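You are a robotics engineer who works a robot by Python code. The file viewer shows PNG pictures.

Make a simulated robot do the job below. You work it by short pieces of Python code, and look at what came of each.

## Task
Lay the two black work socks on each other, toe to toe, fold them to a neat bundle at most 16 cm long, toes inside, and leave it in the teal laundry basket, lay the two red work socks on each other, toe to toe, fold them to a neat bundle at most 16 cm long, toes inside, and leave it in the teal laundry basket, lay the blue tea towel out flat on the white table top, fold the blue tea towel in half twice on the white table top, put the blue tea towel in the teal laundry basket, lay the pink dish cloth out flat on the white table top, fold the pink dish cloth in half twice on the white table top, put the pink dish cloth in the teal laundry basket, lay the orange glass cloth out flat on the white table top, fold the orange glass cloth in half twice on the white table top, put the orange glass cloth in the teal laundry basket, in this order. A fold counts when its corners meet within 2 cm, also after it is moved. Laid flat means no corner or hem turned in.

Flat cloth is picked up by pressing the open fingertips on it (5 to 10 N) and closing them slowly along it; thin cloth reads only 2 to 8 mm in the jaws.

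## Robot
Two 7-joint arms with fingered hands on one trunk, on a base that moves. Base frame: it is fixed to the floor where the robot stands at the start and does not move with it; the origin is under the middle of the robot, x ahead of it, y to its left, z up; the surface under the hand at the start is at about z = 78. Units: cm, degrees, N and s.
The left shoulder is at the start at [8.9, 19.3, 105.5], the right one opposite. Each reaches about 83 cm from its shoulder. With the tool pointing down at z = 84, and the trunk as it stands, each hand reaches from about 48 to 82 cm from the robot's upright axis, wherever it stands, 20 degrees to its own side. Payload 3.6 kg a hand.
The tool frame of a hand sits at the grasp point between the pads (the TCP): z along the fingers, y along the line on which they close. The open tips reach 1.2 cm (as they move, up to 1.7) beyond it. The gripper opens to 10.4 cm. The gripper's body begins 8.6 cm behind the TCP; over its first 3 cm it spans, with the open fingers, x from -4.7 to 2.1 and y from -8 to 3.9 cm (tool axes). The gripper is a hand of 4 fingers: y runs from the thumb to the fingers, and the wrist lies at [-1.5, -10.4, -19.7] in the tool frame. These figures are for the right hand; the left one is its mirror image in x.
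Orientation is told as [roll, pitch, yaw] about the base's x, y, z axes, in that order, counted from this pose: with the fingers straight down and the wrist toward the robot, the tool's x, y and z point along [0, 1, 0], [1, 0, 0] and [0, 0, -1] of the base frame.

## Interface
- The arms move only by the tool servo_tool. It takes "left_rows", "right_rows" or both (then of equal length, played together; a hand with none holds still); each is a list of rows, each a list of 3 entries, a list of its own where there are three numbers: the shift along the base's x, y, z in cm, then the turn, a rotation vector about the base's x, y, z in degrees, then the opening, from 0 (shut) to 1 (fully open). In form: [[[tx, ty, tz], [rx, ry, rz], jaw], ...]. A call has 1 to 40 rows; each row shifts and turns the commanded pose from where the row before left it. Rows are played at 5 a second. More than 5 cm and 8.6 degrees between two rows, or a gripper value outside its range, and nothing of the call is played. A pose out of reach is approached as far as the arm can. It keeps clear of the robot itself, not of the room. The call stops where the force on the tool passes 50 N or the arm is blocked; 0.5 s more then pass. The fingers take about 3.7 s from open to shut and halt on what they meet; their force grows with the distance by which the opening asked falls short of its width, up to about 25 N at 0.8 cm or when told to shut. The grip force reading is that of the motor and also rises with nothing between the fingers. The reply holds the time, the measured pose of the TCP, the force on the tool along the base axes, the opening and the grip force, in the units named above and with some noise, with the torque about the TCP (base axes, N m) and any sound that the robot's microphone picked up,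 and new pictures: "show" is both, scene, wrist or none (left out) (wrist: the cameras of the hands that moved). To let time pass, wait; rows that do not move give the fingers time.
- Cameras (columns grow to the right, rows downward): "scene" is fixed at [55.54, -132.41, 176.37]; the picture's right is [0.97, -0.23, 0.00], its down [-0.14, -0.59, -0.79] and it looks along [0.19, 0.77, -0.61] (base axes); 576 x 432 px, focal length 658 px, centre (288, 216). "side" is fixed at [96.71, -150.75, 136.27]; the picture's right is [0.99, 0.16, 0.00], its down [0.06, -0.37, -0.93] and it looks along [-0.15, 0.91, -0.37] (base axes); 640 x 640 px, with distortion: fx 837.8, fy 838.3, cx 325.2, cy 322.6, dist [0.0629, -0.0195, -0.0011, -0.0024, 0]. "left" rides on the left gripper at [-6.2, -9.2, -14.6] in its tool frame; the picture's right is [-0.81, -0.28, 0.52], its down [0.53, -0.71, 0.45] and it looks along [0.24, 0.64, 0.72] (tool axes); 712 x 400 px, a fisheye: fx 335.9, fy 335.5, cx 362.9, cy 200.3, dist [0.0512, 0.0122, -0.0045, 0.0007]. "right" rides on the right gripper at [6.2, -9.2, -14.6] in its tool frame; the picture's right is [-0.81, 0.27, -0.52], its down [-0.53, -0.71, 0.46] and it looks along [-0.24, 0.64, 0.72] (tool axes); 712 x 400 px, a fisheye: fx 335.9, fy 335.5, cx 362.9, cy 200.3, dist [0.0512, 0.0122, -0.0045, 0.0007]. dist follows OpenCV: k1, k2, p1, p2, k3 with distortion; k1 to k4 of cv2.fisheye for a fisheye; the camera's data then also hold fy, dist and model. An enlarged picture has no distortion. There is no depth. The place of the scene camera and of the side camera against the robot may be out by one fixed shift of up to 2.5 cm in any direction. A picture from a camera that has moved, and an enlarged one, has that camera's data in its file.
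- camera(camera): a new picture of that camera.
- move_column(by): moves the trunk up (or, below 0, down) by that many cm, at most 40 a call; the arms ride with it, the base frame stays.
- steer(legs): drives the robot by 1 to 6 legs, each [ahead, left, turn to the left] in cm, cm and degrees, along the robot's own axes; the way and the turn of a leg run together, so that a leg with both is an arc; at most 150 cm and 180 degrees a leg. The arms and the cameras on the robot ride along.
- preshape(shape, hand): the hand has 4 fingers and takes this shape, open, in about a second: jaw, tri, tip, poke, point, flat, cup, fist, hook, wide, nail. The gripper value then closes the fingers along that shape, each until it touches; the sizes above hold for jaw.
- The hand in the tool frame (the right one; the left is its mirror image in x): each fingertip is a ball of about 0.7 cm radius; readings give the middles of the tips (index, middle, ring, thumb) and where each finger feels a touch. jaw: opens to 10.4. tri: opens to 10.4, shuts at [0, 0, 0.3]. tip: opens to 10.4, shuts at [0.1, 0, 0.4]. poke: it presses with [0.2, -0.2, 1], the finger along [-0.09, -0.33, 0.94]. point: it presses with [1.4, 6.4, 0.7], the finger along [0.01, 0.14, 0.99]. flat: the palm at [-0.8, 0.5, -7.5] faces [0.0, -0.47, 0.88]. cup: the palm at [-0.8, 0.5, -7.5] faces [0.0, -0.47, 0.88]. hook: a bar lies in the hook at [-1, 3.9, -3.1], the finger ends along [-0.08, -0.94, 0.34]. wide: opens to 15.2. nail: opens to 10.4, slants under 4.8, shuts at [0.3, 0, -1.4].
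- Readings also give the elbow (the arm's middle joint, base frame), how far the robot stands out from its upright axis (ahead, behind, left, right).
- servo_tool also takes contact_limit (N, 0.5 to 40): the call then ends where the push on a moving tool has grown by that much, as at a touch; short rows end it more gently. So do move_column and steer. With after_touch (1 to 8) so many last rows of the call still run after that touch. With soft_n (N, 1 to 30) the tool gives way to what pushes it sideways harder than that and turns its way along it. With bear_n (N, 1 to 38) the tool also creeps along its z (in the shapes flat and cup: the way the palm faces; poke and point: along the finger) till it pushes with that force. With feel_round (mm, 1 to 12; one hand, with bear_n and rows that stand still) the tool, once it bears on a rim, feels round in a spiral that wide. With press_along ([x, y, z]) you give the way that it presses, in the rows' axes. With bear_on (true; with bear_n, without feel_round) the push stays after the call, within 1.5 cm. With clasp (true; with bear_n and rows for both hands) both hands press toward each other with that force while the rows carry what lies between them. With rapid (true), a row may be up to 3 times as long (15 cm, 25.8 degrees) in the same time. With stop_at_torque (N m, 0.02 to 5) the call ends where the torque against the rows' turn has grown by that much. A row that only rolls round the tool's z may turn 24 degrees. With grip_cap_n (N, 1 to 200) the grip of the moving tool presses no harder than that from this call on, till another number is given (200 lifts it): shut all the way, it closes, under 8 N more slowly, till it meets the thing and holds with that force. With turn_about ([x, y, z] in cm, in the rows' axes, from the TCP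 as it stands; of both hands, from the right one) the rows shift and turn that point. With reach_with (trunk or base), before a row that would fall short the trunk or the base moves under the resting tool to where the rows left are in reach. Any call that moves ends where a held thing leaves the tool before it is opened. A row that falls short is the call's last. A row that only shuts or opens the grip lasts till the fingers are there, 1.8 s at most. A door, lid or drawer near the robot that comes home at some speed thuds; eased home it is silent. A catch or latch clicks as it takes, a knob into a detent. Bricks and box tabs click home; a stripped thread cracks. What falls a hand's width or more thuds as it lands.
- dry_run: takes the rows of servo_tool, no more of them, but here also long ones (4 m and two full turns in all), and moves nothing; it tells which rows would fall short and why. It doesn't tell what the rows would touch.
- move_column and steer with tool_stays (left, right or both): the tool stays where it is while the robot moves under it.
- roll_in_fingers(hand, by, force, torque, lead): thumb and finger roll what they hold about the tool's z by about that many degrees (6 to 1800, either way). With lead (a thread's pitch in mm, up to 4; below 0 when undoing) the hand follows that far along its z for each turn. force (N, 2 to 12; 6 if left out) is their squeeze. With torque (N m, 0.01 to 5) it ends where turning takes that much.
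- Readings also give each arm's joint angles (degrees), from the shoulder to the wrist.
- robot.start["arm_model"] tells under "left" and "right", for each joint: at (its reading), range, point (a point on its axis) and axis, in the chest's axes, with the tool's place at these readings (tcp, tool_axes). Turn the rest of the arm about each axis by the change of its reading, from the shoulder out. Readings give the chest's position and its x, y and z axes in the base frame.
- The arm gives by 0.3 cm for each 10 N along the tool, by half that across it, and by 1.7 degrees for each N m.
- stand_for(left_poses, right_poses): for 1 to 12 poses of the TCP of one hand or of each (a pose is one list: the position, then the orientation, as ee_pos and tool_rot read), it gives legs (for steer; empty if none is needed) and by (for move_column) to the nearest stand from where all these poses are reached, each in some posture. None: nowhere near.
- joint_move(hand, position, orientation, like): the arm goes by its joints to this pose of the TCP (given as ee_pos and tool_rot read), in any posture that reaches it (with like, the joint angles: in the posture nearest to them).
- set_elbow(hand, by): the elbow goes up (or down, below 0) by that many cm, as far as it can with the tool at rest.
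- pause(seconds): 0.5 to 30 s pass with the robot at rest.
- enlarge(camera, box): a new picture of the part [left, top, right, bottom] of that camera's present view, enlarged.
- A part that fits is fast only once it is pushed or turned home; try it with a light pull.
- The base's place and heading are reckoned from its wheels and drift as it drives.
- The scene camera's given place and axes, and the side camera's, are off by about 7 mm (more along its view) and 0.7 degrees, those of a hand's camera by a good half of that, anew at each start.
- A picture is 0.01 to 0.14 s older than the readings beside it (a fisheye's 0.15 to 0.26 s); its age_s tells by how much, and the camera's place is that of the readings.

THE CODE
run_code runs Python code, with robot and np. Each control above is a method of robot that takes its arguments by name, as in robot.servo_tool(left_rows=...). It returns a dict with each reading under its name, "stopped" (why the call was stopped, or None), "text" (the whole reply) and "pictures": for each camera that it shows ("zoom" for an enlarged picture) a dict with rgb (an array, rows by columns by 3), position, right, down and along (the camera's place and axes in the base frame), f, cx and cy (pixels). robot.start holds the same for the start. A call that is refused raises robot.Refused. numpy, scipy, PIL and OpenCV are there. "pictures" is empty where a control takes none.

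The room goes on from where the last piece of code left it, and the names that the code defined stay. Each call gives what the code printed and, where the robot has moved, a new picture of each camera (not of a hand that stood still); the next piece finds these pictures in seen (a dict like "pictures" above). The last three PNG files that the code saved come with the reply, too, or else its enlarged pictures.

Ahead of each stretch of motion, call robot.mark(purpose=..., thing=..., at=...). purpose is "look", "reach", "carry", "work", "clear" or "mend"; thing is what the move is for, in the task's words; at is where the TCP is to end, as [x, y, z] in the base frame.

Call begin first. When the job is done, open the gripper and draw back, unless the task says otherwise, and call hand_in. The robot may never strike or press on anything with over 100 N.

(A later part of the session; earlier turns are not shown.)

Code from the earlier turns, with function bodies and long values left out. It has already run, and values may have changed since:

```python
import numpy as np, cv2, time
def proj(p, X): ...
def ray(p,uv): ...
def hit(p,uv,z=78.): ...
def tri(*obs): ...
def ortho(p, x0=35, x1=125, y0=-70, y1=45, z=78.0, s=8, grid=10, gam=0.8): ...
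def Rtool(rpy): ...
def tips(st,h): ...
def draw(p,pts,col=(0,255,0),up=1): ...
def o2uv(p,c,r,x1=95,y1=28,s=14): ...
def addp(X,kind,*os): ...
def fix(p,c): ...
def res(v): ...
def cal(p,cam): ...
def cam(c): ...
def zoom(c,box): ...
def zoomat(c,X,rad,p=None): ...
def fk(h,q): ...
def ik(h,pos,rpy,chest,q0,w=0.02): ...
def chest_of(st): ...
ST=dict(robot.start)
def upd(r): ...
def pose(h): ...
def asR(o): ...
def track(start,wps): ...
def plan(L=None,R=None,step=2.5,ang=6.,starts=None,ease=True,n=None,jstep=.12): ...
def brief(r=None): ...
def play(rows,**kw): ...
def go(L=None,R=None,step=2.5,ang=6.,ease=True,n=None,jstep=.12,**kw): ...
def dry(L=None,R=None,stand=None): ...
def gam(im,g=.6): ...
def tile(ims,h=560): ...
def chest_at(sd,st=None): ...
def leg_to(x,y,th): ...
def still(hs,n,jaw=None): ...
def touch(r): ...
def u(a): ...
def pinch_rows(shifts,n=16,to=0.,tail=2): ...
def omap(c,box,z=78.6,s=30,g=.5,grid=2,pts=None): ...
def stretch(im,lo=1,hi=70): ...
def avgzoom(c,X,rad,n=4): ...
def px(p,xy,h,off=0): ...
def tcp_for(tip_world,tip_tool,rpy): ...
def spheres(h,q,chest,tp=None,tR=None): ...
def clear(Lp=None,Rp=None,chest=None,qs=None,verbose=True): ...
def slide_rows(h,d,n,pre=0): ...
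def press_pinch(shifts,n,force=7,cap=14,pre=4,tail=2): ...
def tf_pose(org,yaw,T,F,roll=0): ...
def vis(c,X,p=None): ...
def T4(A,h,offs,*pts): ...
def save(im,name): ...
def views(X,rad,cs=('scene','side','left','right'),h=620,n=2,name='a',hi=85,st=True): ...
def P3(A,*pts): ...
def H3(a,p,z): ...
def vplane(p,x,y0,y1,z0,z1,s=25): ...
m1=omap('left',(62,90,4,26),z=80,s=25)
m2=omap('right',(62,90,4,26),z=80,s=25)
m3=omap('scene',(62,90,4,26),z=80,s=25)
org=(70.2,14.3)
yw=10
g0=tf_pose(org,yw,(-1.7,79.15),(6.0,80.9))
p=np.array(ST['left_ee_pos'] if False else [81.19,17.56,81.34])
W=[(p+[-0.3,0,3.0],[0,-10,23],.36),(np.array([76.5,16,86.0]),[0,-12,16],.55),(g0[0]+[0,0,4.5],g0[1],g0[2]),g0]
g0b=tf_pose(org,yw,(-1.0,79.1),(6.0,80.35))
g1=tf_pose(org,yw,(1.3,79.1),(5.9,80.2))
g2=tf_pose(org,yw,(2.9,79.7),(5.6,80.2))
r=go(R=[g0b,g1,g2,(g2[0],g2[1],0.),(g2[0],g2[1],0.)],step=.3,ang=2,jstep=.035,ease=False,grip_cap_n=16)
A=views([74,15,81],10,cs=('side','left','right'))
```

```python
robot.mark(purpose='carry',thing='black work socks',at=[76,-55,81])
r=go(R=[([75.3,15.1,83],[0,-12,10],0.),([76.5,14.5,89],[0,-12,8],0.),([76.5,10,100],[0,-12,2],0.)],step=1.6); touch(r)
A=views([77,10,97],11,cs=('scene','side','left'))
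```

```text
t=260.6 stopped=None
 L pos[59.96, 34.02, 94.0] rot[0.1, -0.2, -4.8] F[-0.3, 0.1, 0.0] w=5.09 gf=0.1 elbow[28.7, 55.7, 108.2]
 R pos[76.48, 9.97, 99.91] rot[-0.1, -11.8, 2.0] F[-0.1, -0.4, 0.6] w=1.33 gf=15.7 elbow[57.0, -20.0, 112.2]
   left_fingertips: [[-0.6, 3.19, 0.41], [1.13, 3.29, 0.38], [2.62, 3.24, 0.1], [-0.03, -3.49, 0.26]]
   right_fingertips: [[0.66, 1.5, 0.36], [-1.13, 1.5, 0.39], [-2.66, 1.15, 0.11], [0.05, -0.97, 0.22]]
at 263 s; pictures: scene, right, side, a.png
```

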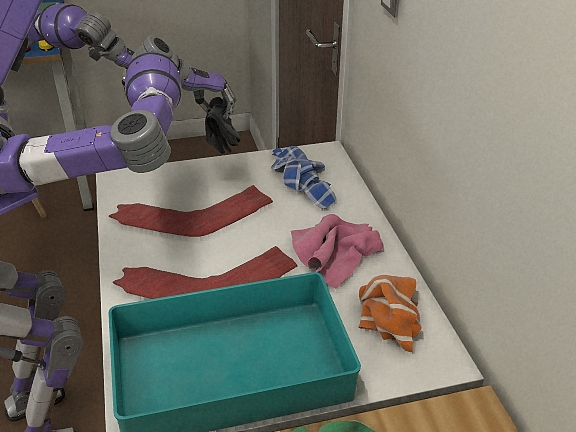

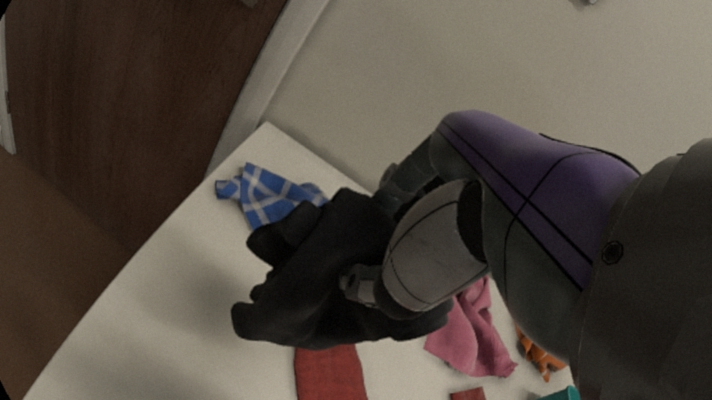

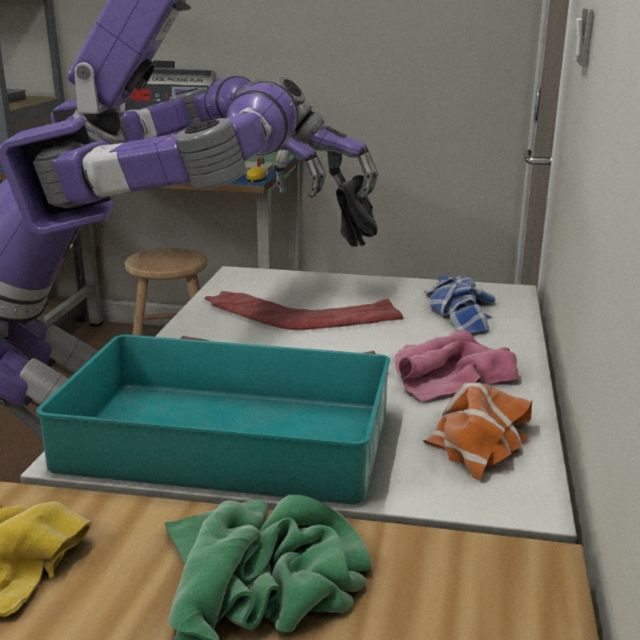

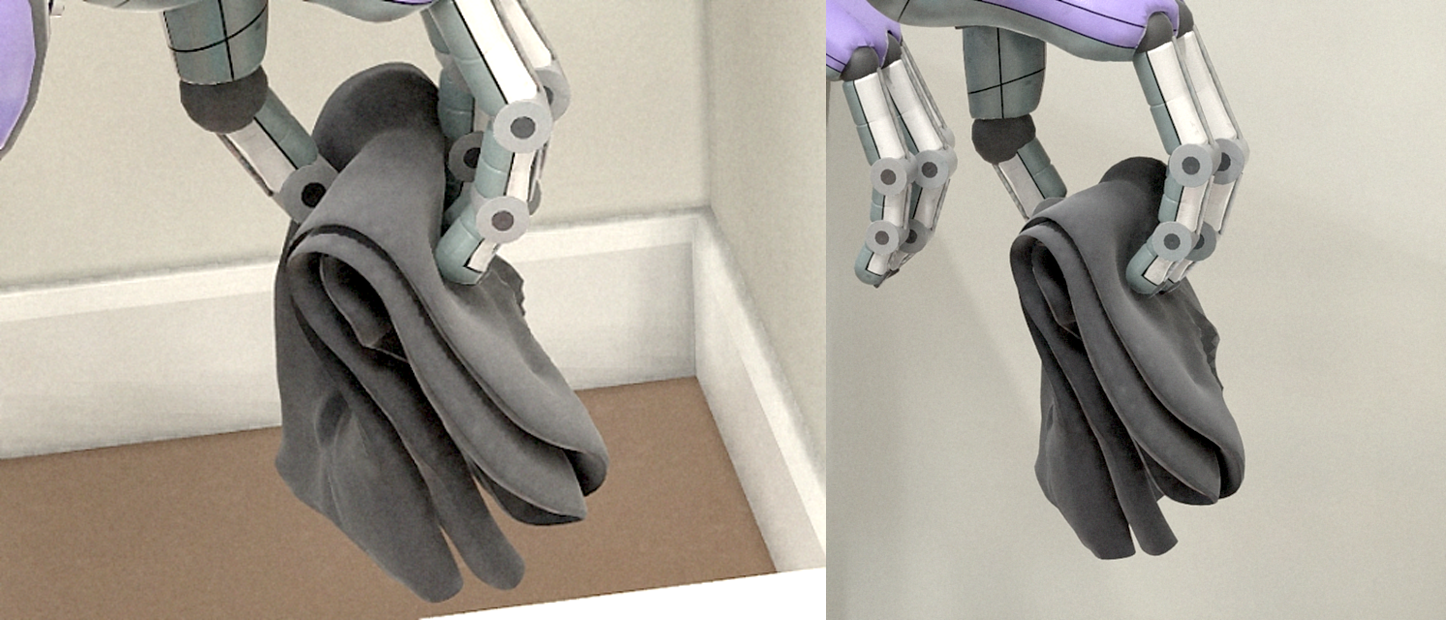

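```python
print('cuff bottom',P3(A,(440,600),(1115,558)), 'heel bottom',P3(A,(565,522),(1200,505)))
S2=(14.4,-7.2,14)
for yaw in (0,-10,-20):
    W=[([80,-30,102],[0,-12,yaw]),([82,-54,101],[0,-12,yaw]),([82,-54,89.5],[0,-12,yaw]),([79,-54,84],[0,-15,yaw]),([76,-54,80.6],[0,-18,yaw])]
    print(yaw,dry(None,W,stand=S2))
m=omap('scene',(42,92,-68,-34),z=78.6,s=18); m2=omap('scene',(42,92,-68,-34),z=87,s=18); save(tile([m,m2],900),'b')
```

```text
cuff bottom (array([76.73,  7.54, 89.35]), [0.1, 0.1]) heel bottom (array([79.94,  6.39, 91.86]), [0.03, 0.03])
0 every row is in reach
right fingertips at the last pose, as now bent (base frame): [[77.6, -40.6, 80.7], [77.6, -42.3, 80.7], [77.1, -43.9, 80.8], [75.1, -41.2, 80.1]]
-10 every row is in reach
right fingertips at the last pose, as now bent (base frame): [[77.7, -40.9, 80.7], [77.4, -42.6, 80.7], [76.6, -44.1, 80.8], [75.2, -41.1, 80.1]]
-20 every row is in reach
right fingertips at the last pose, as now bent (base frame): [[77.7, -41.2, 80.7], [77.1, -42.8, 80.7], [76.1, -44.1, 80.8], [75.2, -40.9, 80.1]]
at 265 s; pictures: scene, side, b.png
```

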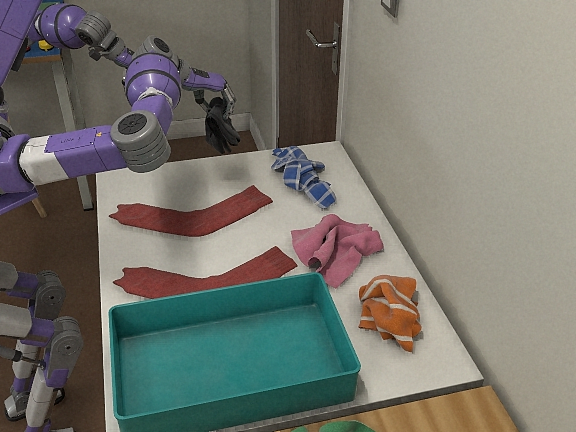

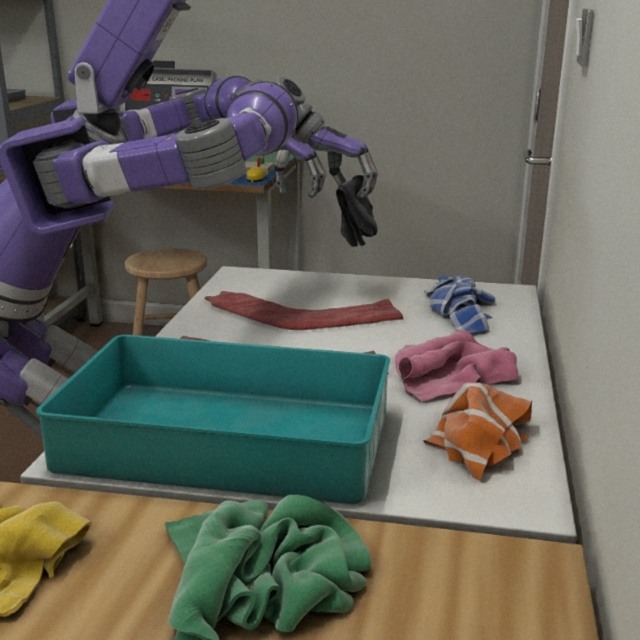

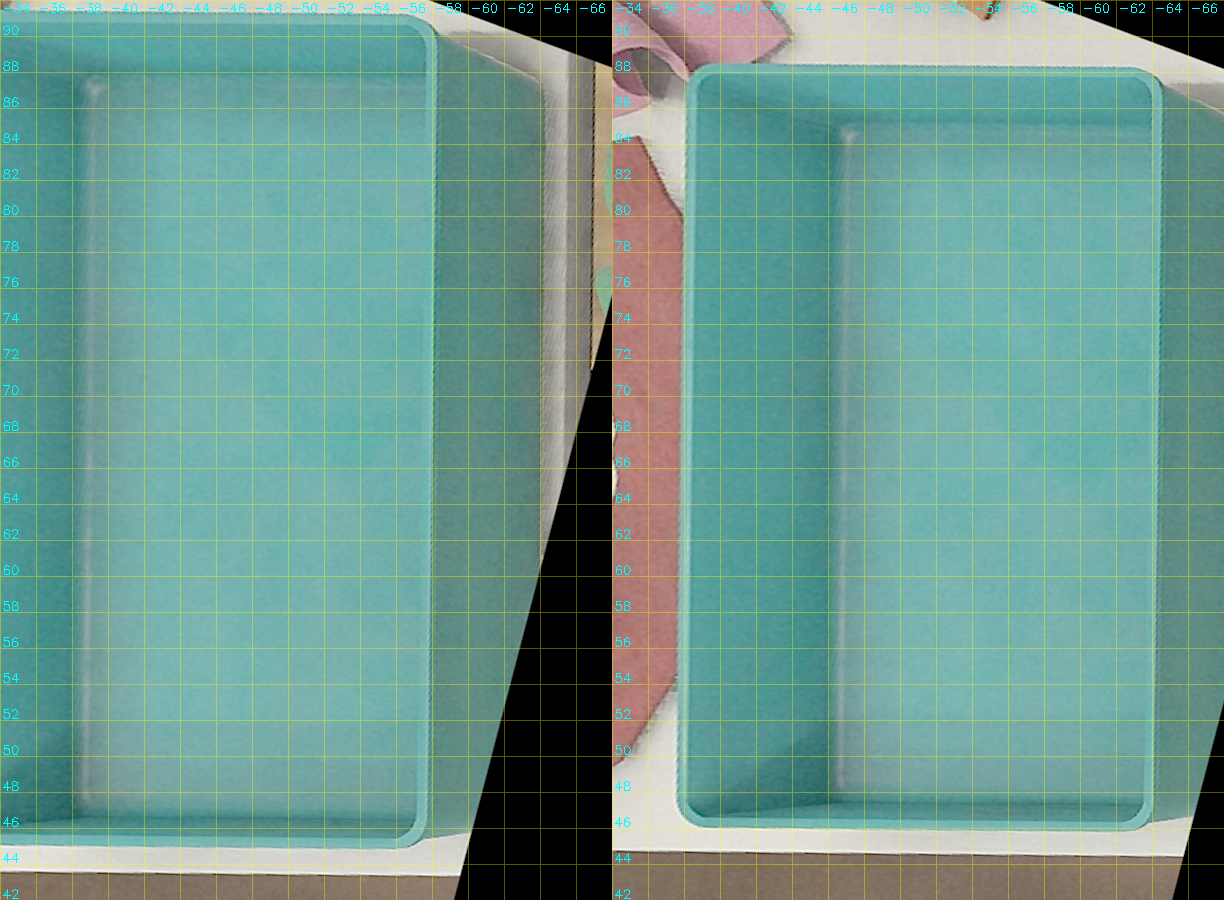

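```python
lg=leg_to(14.4,-7.2,14); print(lg)
r=upd(robot.steer(legs=[lg])); brief(); print(ST['robot x, y, heading'])
W=[([80,-28,102],[0,-12,0],0.),([83,-50,101.5],[0,-12,0],0.),([83.3,-56,97],[0,-12,0],0.),([83.3,-56.3,91],[0,-12,0],0.)]
print(dry(None,W))
if ST.get('stopped') is None:
    r=go(R=W,step=3.0); touch(r)
    A=views([83,-56,85],12,cs=('scene','side','right'))
```

```text
[-3.03, -12.27, -0.1]
t=266.8 stopped=None
 L pos[60.08, 21.5, 94.01] rot[0.1, -0.2, -5.0] F[-0.1, 0.0, 0.1] w=5.09 gf=0.0 elbow[28.9, 43.3, 108.2]
 R pos[76.51, -2.57, 99.88] rot[-0.1, -11.8, 1.9] F[0.3, -0.2, 0.4] w=1.33 gf=16.2 elbow[57.0, -32.5, 112.1]
[14.4, -6.93, 14.3]
every row is in reach
right fingertips at the last pose, as now bent (base frame): [[84.8, -55.7, 90.9], [84.8, -57.4, 90.9], [84.4, -59.0, 91.1], [82.3, -56.3, 90.6]]
t=271.8 stopped=None
 L pos[60.09, 21.5, 94.0] rot[0.1, -0.2, -5.0] F[-0.3, 0.1, 0.3] w=5.09 gf=0.0 elbow[28.9, 43.2, 108.2]
 R pos[83.34, -56.36, 90.97] rot[0.1, -12.0, -0.2] F[-0.2, -0.3, 0.5] w=1.31 gf=15.7 elbow[40.7, -52.0, 105.9]
   left_fingertips: [[-0.6, 3.19, 0.41], [1.13, 3.29, 0.38], [2.62, 3.24, 0.1], [-0.03, -3.49, 0.26]]
   right_fingertips: [[0.66, 1.5, 0.36], [-1.13, 1.5, 0.39], [-2.66, 1.15, 0.11], [0.03, -1.09, 0.23]]
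at 272 s; pictures: scene, right, left, side, a.png
```

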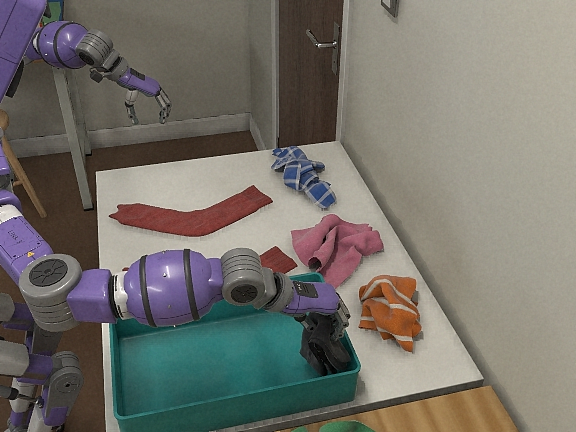

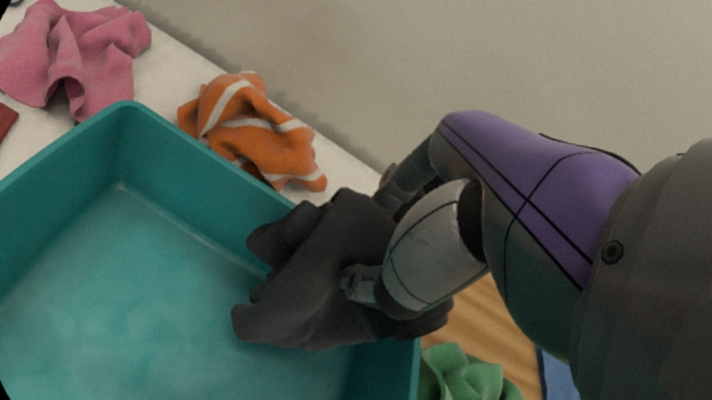

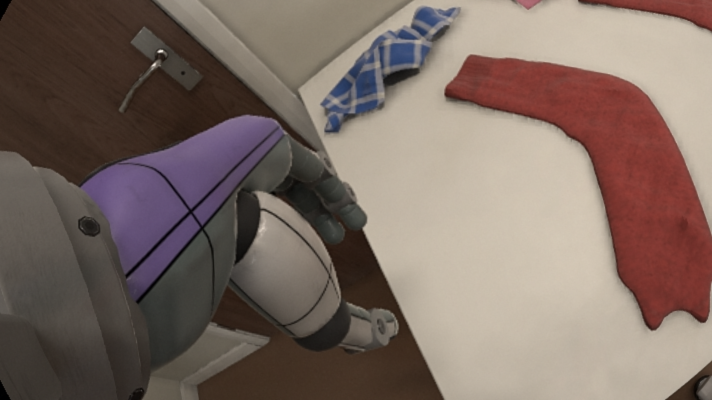

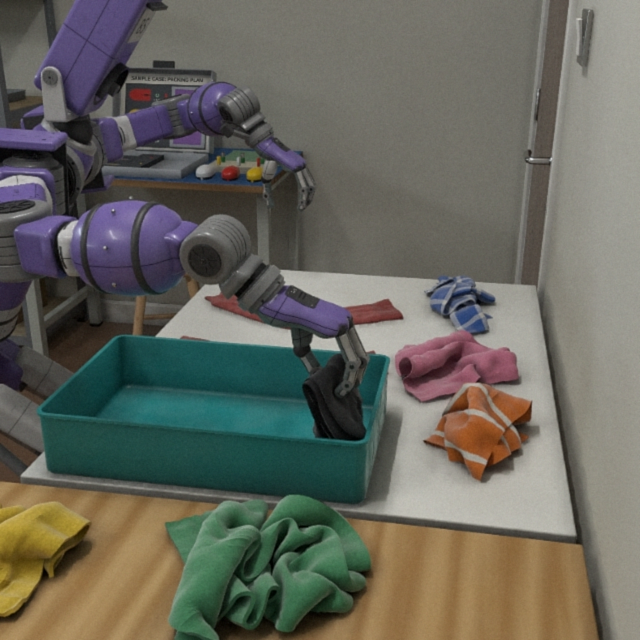

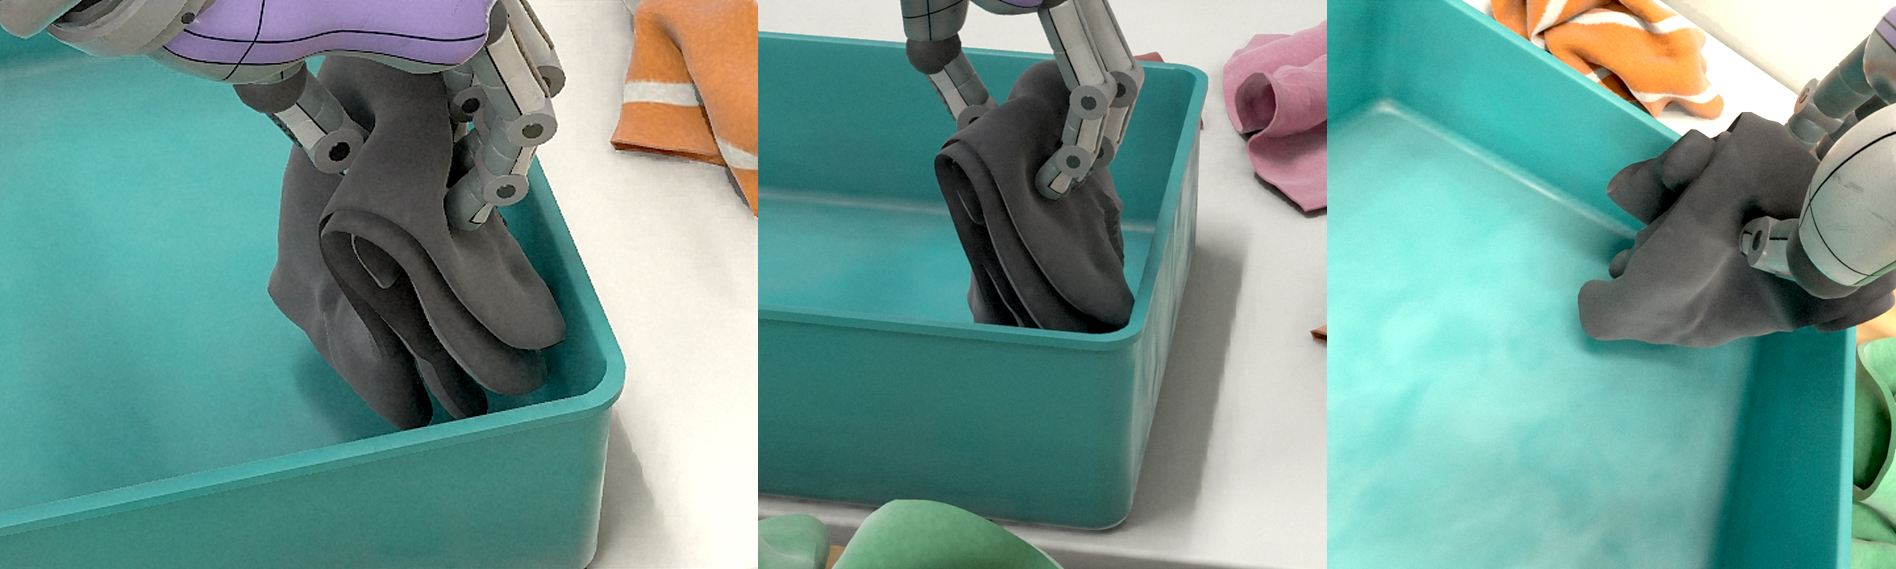

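```python
y=-56.3
W=[([83.0,y,89.0],[0,-12,0],0.),([80.6,y,87.3],[0,-13,0],0.),([77.8,y,84.8],[0,-15,0],0.),([75.6,y,82.3],[0,-17,0],0.),([74.9,y,81.0],[0,-18,0],0.)]
print(dry(None,W))
r=go(R=W,step=.9,contact_limit=8); touch(r); print(tips(ST,'right'))
A=views([78,-56,81],12,cs=('scene','side','right'))
```

```text
every row is in reach
right fingertips at the last pose, as now bent (base frame): [[76.4, -55.6, 81.1], [76.4, -57.3, 81.1], [76.0, -58.9, 81.3], [73.9, -56.2, 80.5]]
t=278.3 stopped=None
 L pos[60.08, 21.51, 94.0] rot[0.1, -0.2, -5.0] F[-0.1, 0.1, 0.1] w=5.09 gf=0.1 elbow[28.9, 43.3, 108.2]
 R pos[74.88, -56.23, 81.08] rot[-0.3, -17.9, 0.0] F[-0.6, -0.3, 2.0] w=1.31 gf=16.0 elbow[31.5, -54.7, 105.6]
   left_fingertips: [[-0.6, 3.19, 0.41], [1.13, 3.29, 0.38], [2.62, 3.24, 0.1], [-0.03, -3.49, 0.26]]
   right_fingertips: [[0.66, 1.5, 0.36], [-1.13, 1.5, 0.39], [-2.66, 1.15, 0.11], [0.03, -1.09, 0.23]]
[[ 76.41910061 -55.57189399  81.19517718]
 [ 76.42544053 -57.36202654  81.17554844]
 [ 76.00386157 -58.89053949  81.34203965]
 [ 73.91350143 -56.20120468  80.5259681 ]]
at 279 s; pictures: scene, right, side, a.png
```

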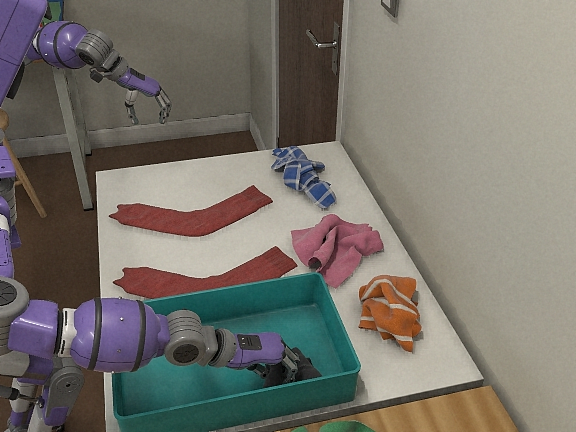

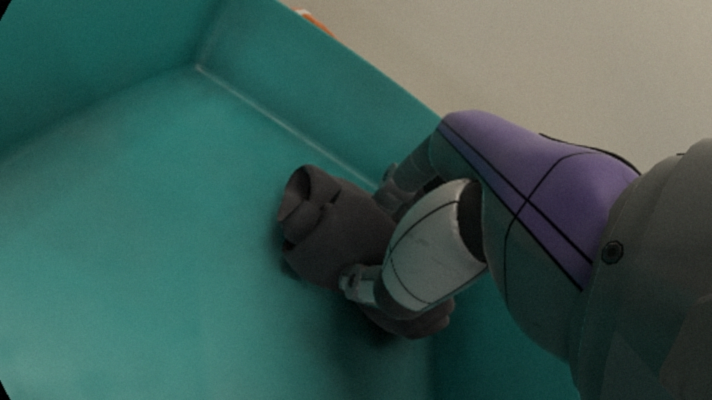

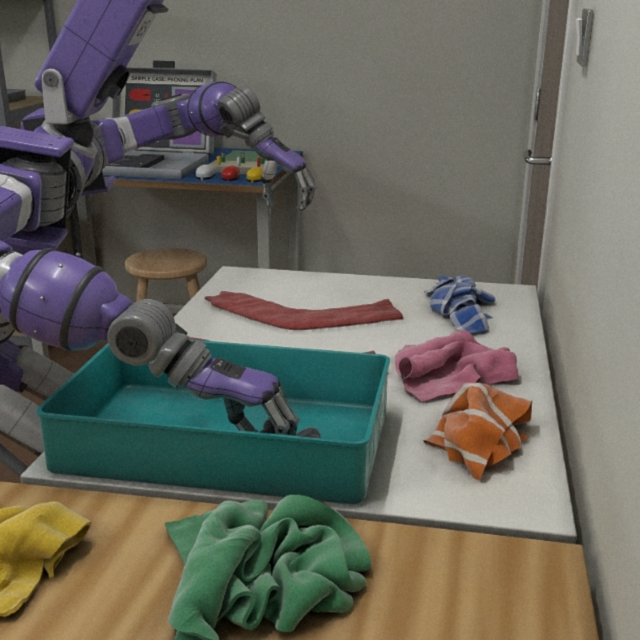

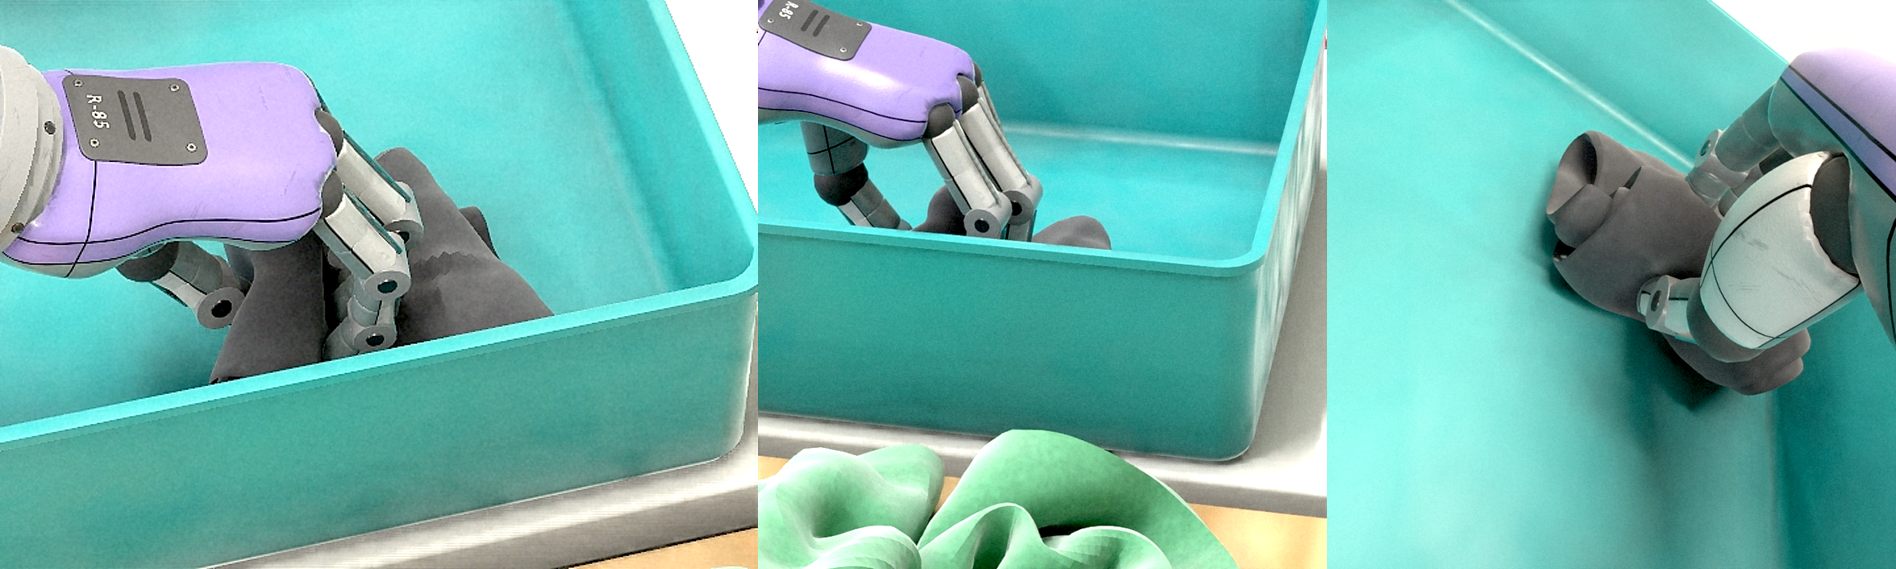

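```python
org=(70.5,-56.25)
h1=tf_pose(org,0,(1.8,80.1),(5.9,81.1)); h2=tf_pose(org,0,(-1.2,79.9),(5.8,81.2))
robot.mark(purpose='clear',thing='black work socks',at=[74,-53,95])
r=go(R=[h1,h2],step=.4,ang=2,jstep=.05,ease=False)
r=go(R=[(h2[0]+[0,0,4],h2[1],h2[2]),([75,-53,95],[0,-8,5],.5)],step=1.6)
A=views([76,-56,80],10,cs=('scene','right'))
m=omap('right',(64,90,-66,-44),z=80.5,s=30); save(m,'b')
```

```text
t=281.4 stopped=None
 L pos[60.08, 21.51, 93.99] rot[0.1, -0.2, -5.0] F[0.0, 0.1, 0.0] w=5.09 gf=0.0 elbow[28.9, 43.3, 108.2]
 R pos[72.72, -56.28, 80.83] rot[0.2, -11.4, 0.0] F[-0.2, -0.2, 0.9] w=5.62 gf=0.1 elbow[30.9, -54.7, 105.9]
t=284.0 stopped=None
 L pos[60.08, 21.5, 94.0] rot[0.1, -0.2, -5.0] F[-0.1, 0.1, 0.1] w=5.09 gf=0.0 elbow[28.9, 43.2, 108.2]
 R pos[75.04, -52.98, 95.02] rot[-0.1, -7.7, 5.0] F[0.0, -0.5, 0.6] w=5.26 gf=0.1 elbow[34.1, -54.2, 106.4]
at 284 s; pictures: scene, right, side, a.png, b.png
```

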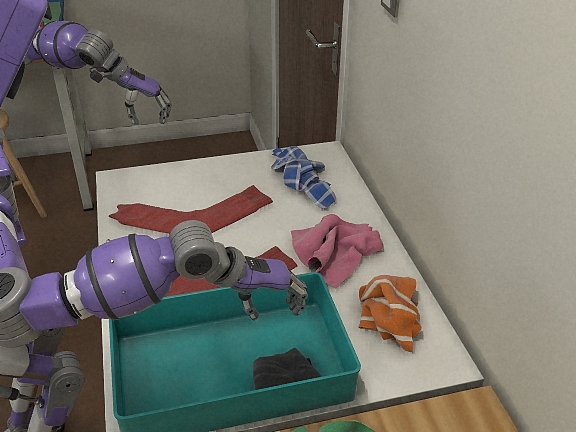

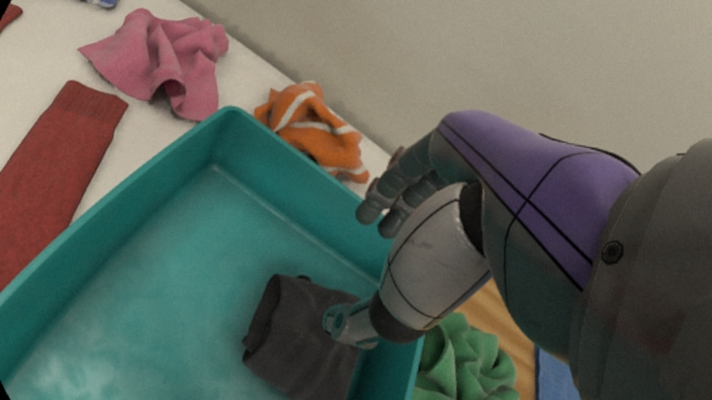

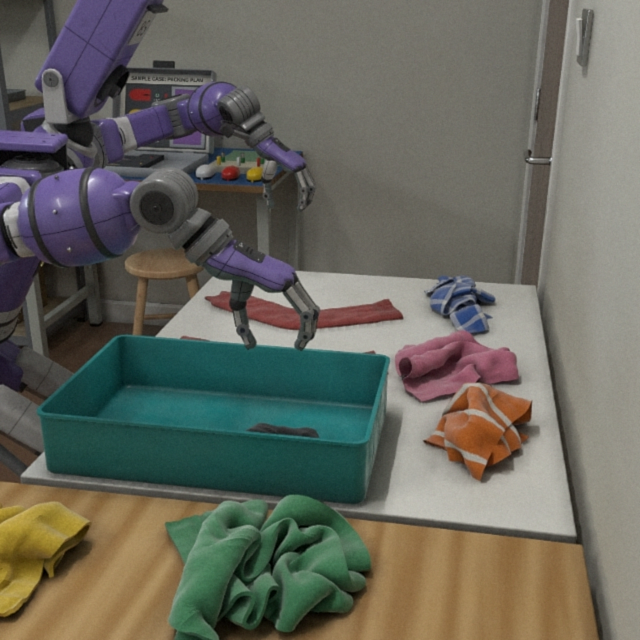

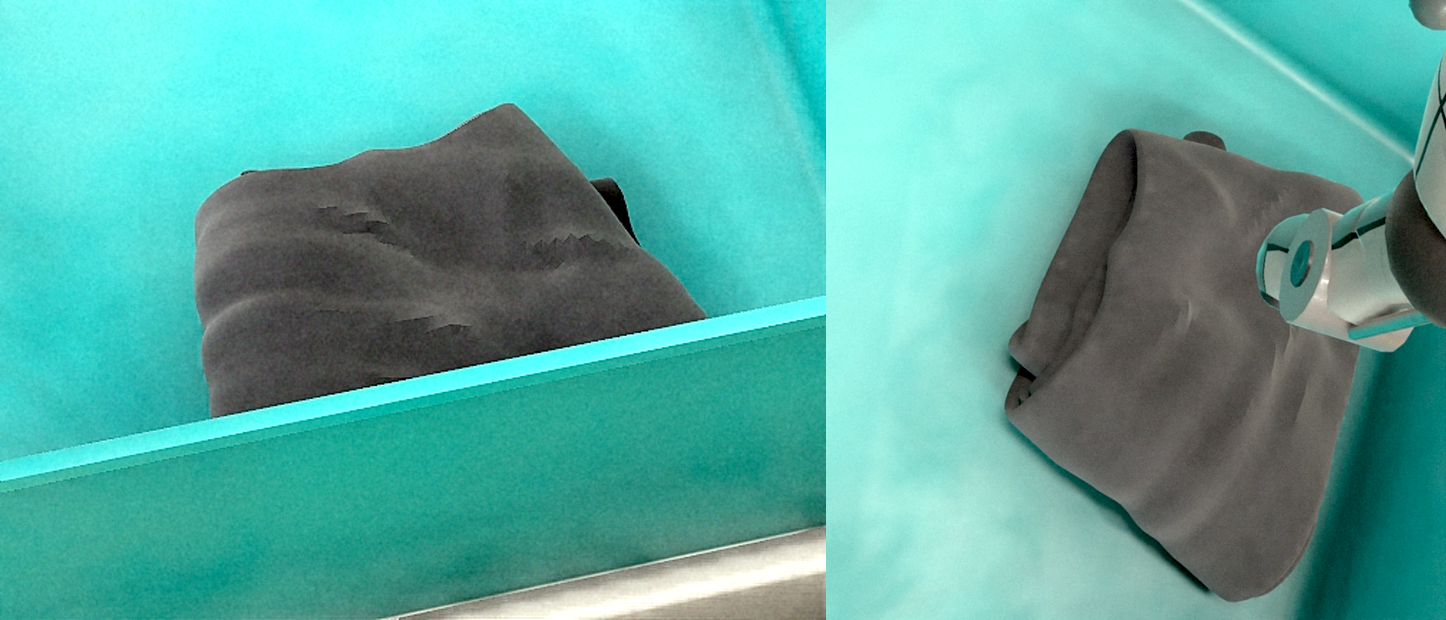

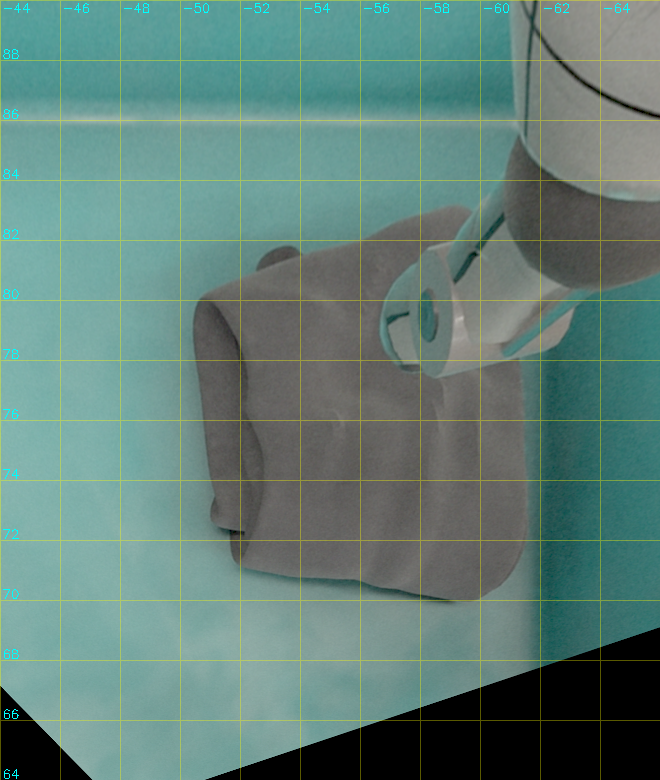

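```python
m1=omap('left',(44,90,-14,12),z=78.4,s=20); m2=omap('scene',(44,90,-14,12),z=78.4,s=20); m3=omap('right',(44,90,-38,-12),z=78.4,s=20)
save(tile([m1,m2,m3],920),'a')
m4=omap('scene',(44,90,-38,-12),z=78.4,s=20); m5=omap('left',(44,90,-38,-12),z=78.4,s=20)
save(tile([m4,m5],920),'b')
```

```text
at 284 s; pictures: a.png, b.png
```

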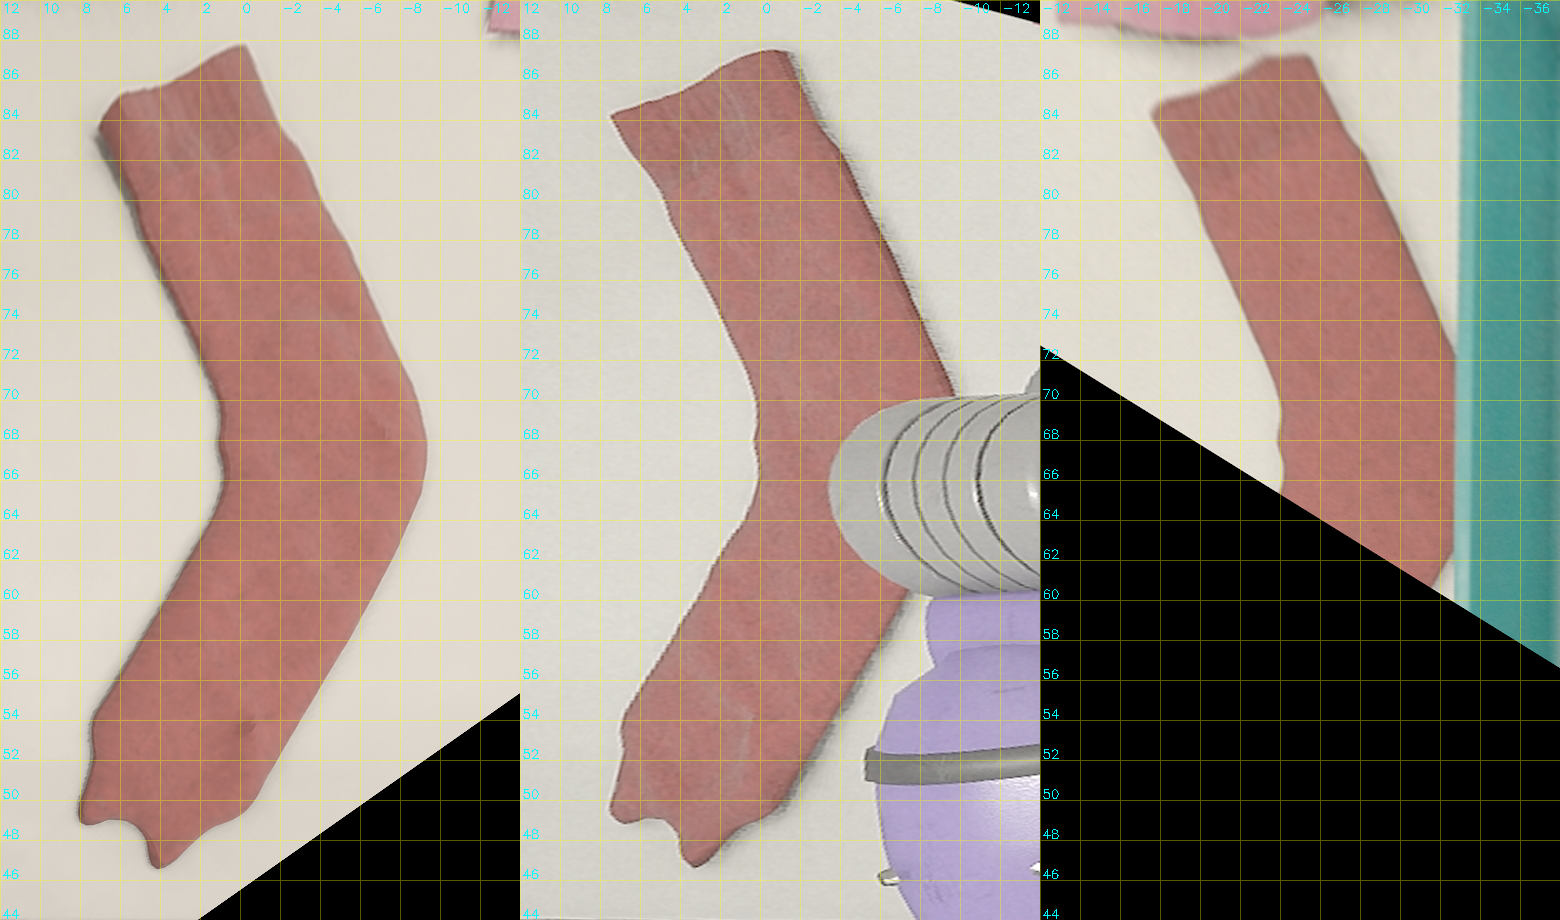

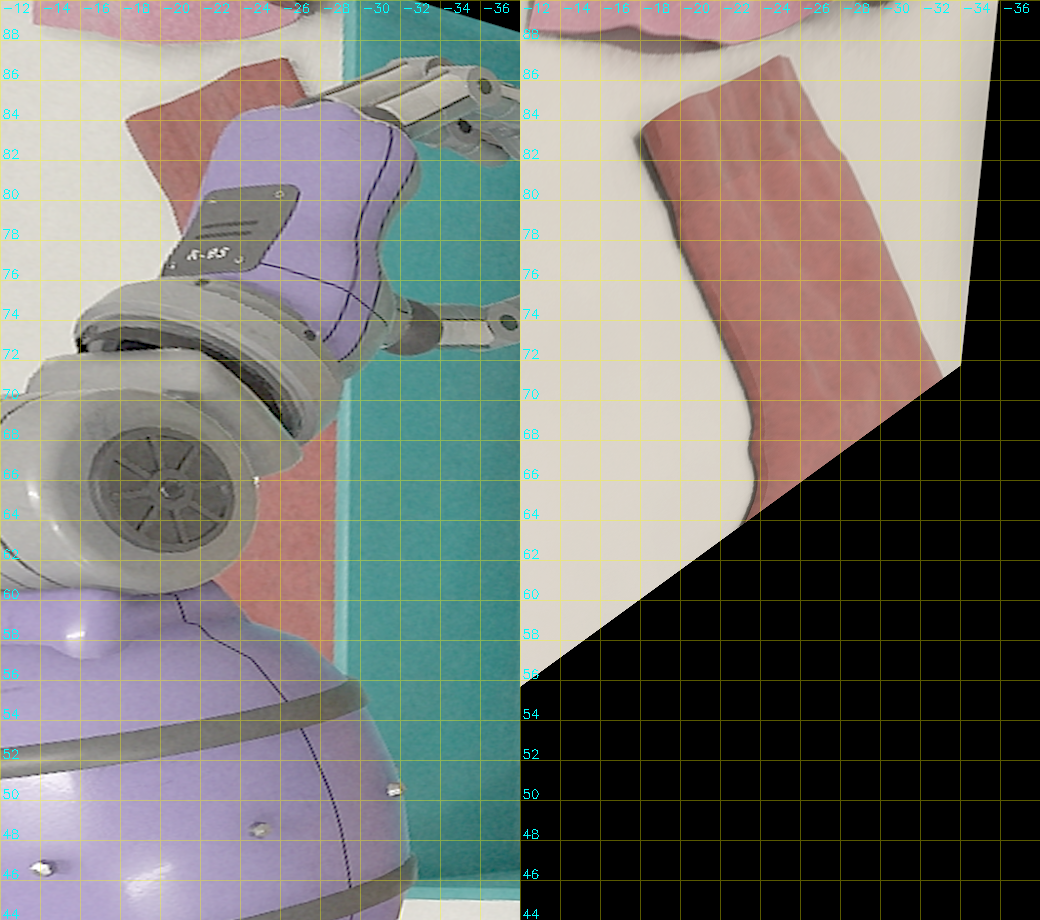

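```python
PL=np.array([53.0,-21.9,79.4]); PR=np.array([81.6,-23.5,79.4]); yl,yr=-29,25
sh=np.array([0.2,24.8,0])
Lw=[([56,-2,92],[0,0,-18],.35),(PL+[0,0,5],[0,0,yl],.3),(PL,[0,0,yl],.3),(PL+[1.3,2,10.5],[0,0,yl],0),(PL+[1.3,14,10],[0,0,yl],0),(PL+sh+[1.3,-.7,.5],[0,0,yl],0)]
Rw=[([80,-34,94],[0,-3,18],.35),(PR+[0,0,5],[0,0,yr],.3),(PR,[0,0,yr],.3),(PR+[-1.3,2,10.5],[0,0,yr],0),(PR+[-1.3,14,10],[0,0,yr],0),(PR+sh+[-1.3,-.6,.5],[0,0,yr],0)]
print(dry(Lw,Rw))
qs=None
for a,b in zip(Lw,Rw):
    d,Q=clear((a[0],a[1]),(b[0],b[1]),qs=qs); qs={h:Q[h][0] for h in Q}
```

```text
every row is in reach
left fingertips at the last pose, as now bent (base frame): [[57.0, 0.1, 79.5], [57.9, 1.6, 79.5], [58.7, 3.0, 79.9], [51.5, 3.9, 79.6]]
right fingertips at the last pose, as now bent (base frame): [[83.2, 2.7, 79.5], [83.9, 1.1, 79.5], [84.7, -0.4, 79.9], [77.4, -0.7, 79.6]]
gap (24.2, 'cam', 'upper') lowest (95.9, 'left', 'knuckle') err 0.0 0.0
gap (4.2, 'cam', 'upper') lowest (88.4, 'left', 'knuckle') err 0.0 0.0
gap (6.3, 'cam', 'upper') lowest (83.2, 'left', 'knuckle') err 0.0 0.0
gap (5.3, 'cam', 'upper') lowest (93.9, 'left', 'knuckle') err 0.0 0.0
gap (7.8, 'knuckle', 'cam') lowest (93.6, 'left', 'knuckle') err 0.0 0.0
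gap (8.3, 'knuckle', 'cam') lowest (83.7, 'left', 'knuckle') err 0.0 0.0
at 284 s; pictures: scene, side
```

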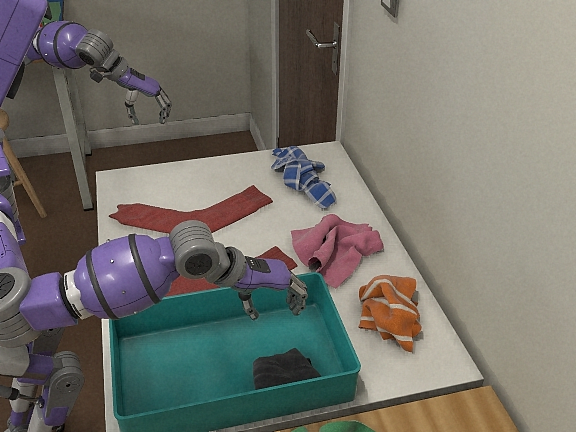

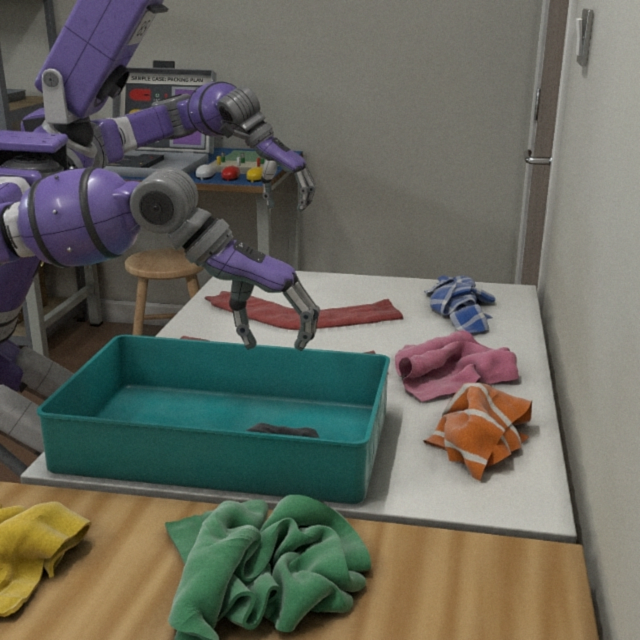

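```python
robot.mark(purpose='reach',thing='red work socks',at=[float(x) for x in PR])
r=go(L=Lw[:2],R=Rw[:2],step=3.0)
m1=omap('left',(44,66,-34,-12),z=78.4,s=30,pts=[t[:2] for t in tips(ST,'left')]); m2=omap('right',(68,90,-34,-12),z=78.4,s=30,pts=[t[:2] for t in tips(ST,'right')])
save(tile([m1,m2],700),'a')
```

```text
t=287.9 stopped=None
 L pos[53.01, -21.9, 84.43] rot[-0.1, 0.2, -28.8] F[-0.2, 0.3, 0.0] w=3.19 gf=0.1 elbow[49.7, 12.9, 104.8]
 R pos[81.57, -23.47, 84.38] rot[0.3, -0.1, 25.0] F[0.4, -0.3, 0.0] w=3.13 gf=0.1 elbow[49.2, -46.2, 103.8]
at 288 s; pictures: scene, right, left, side, a.png
```

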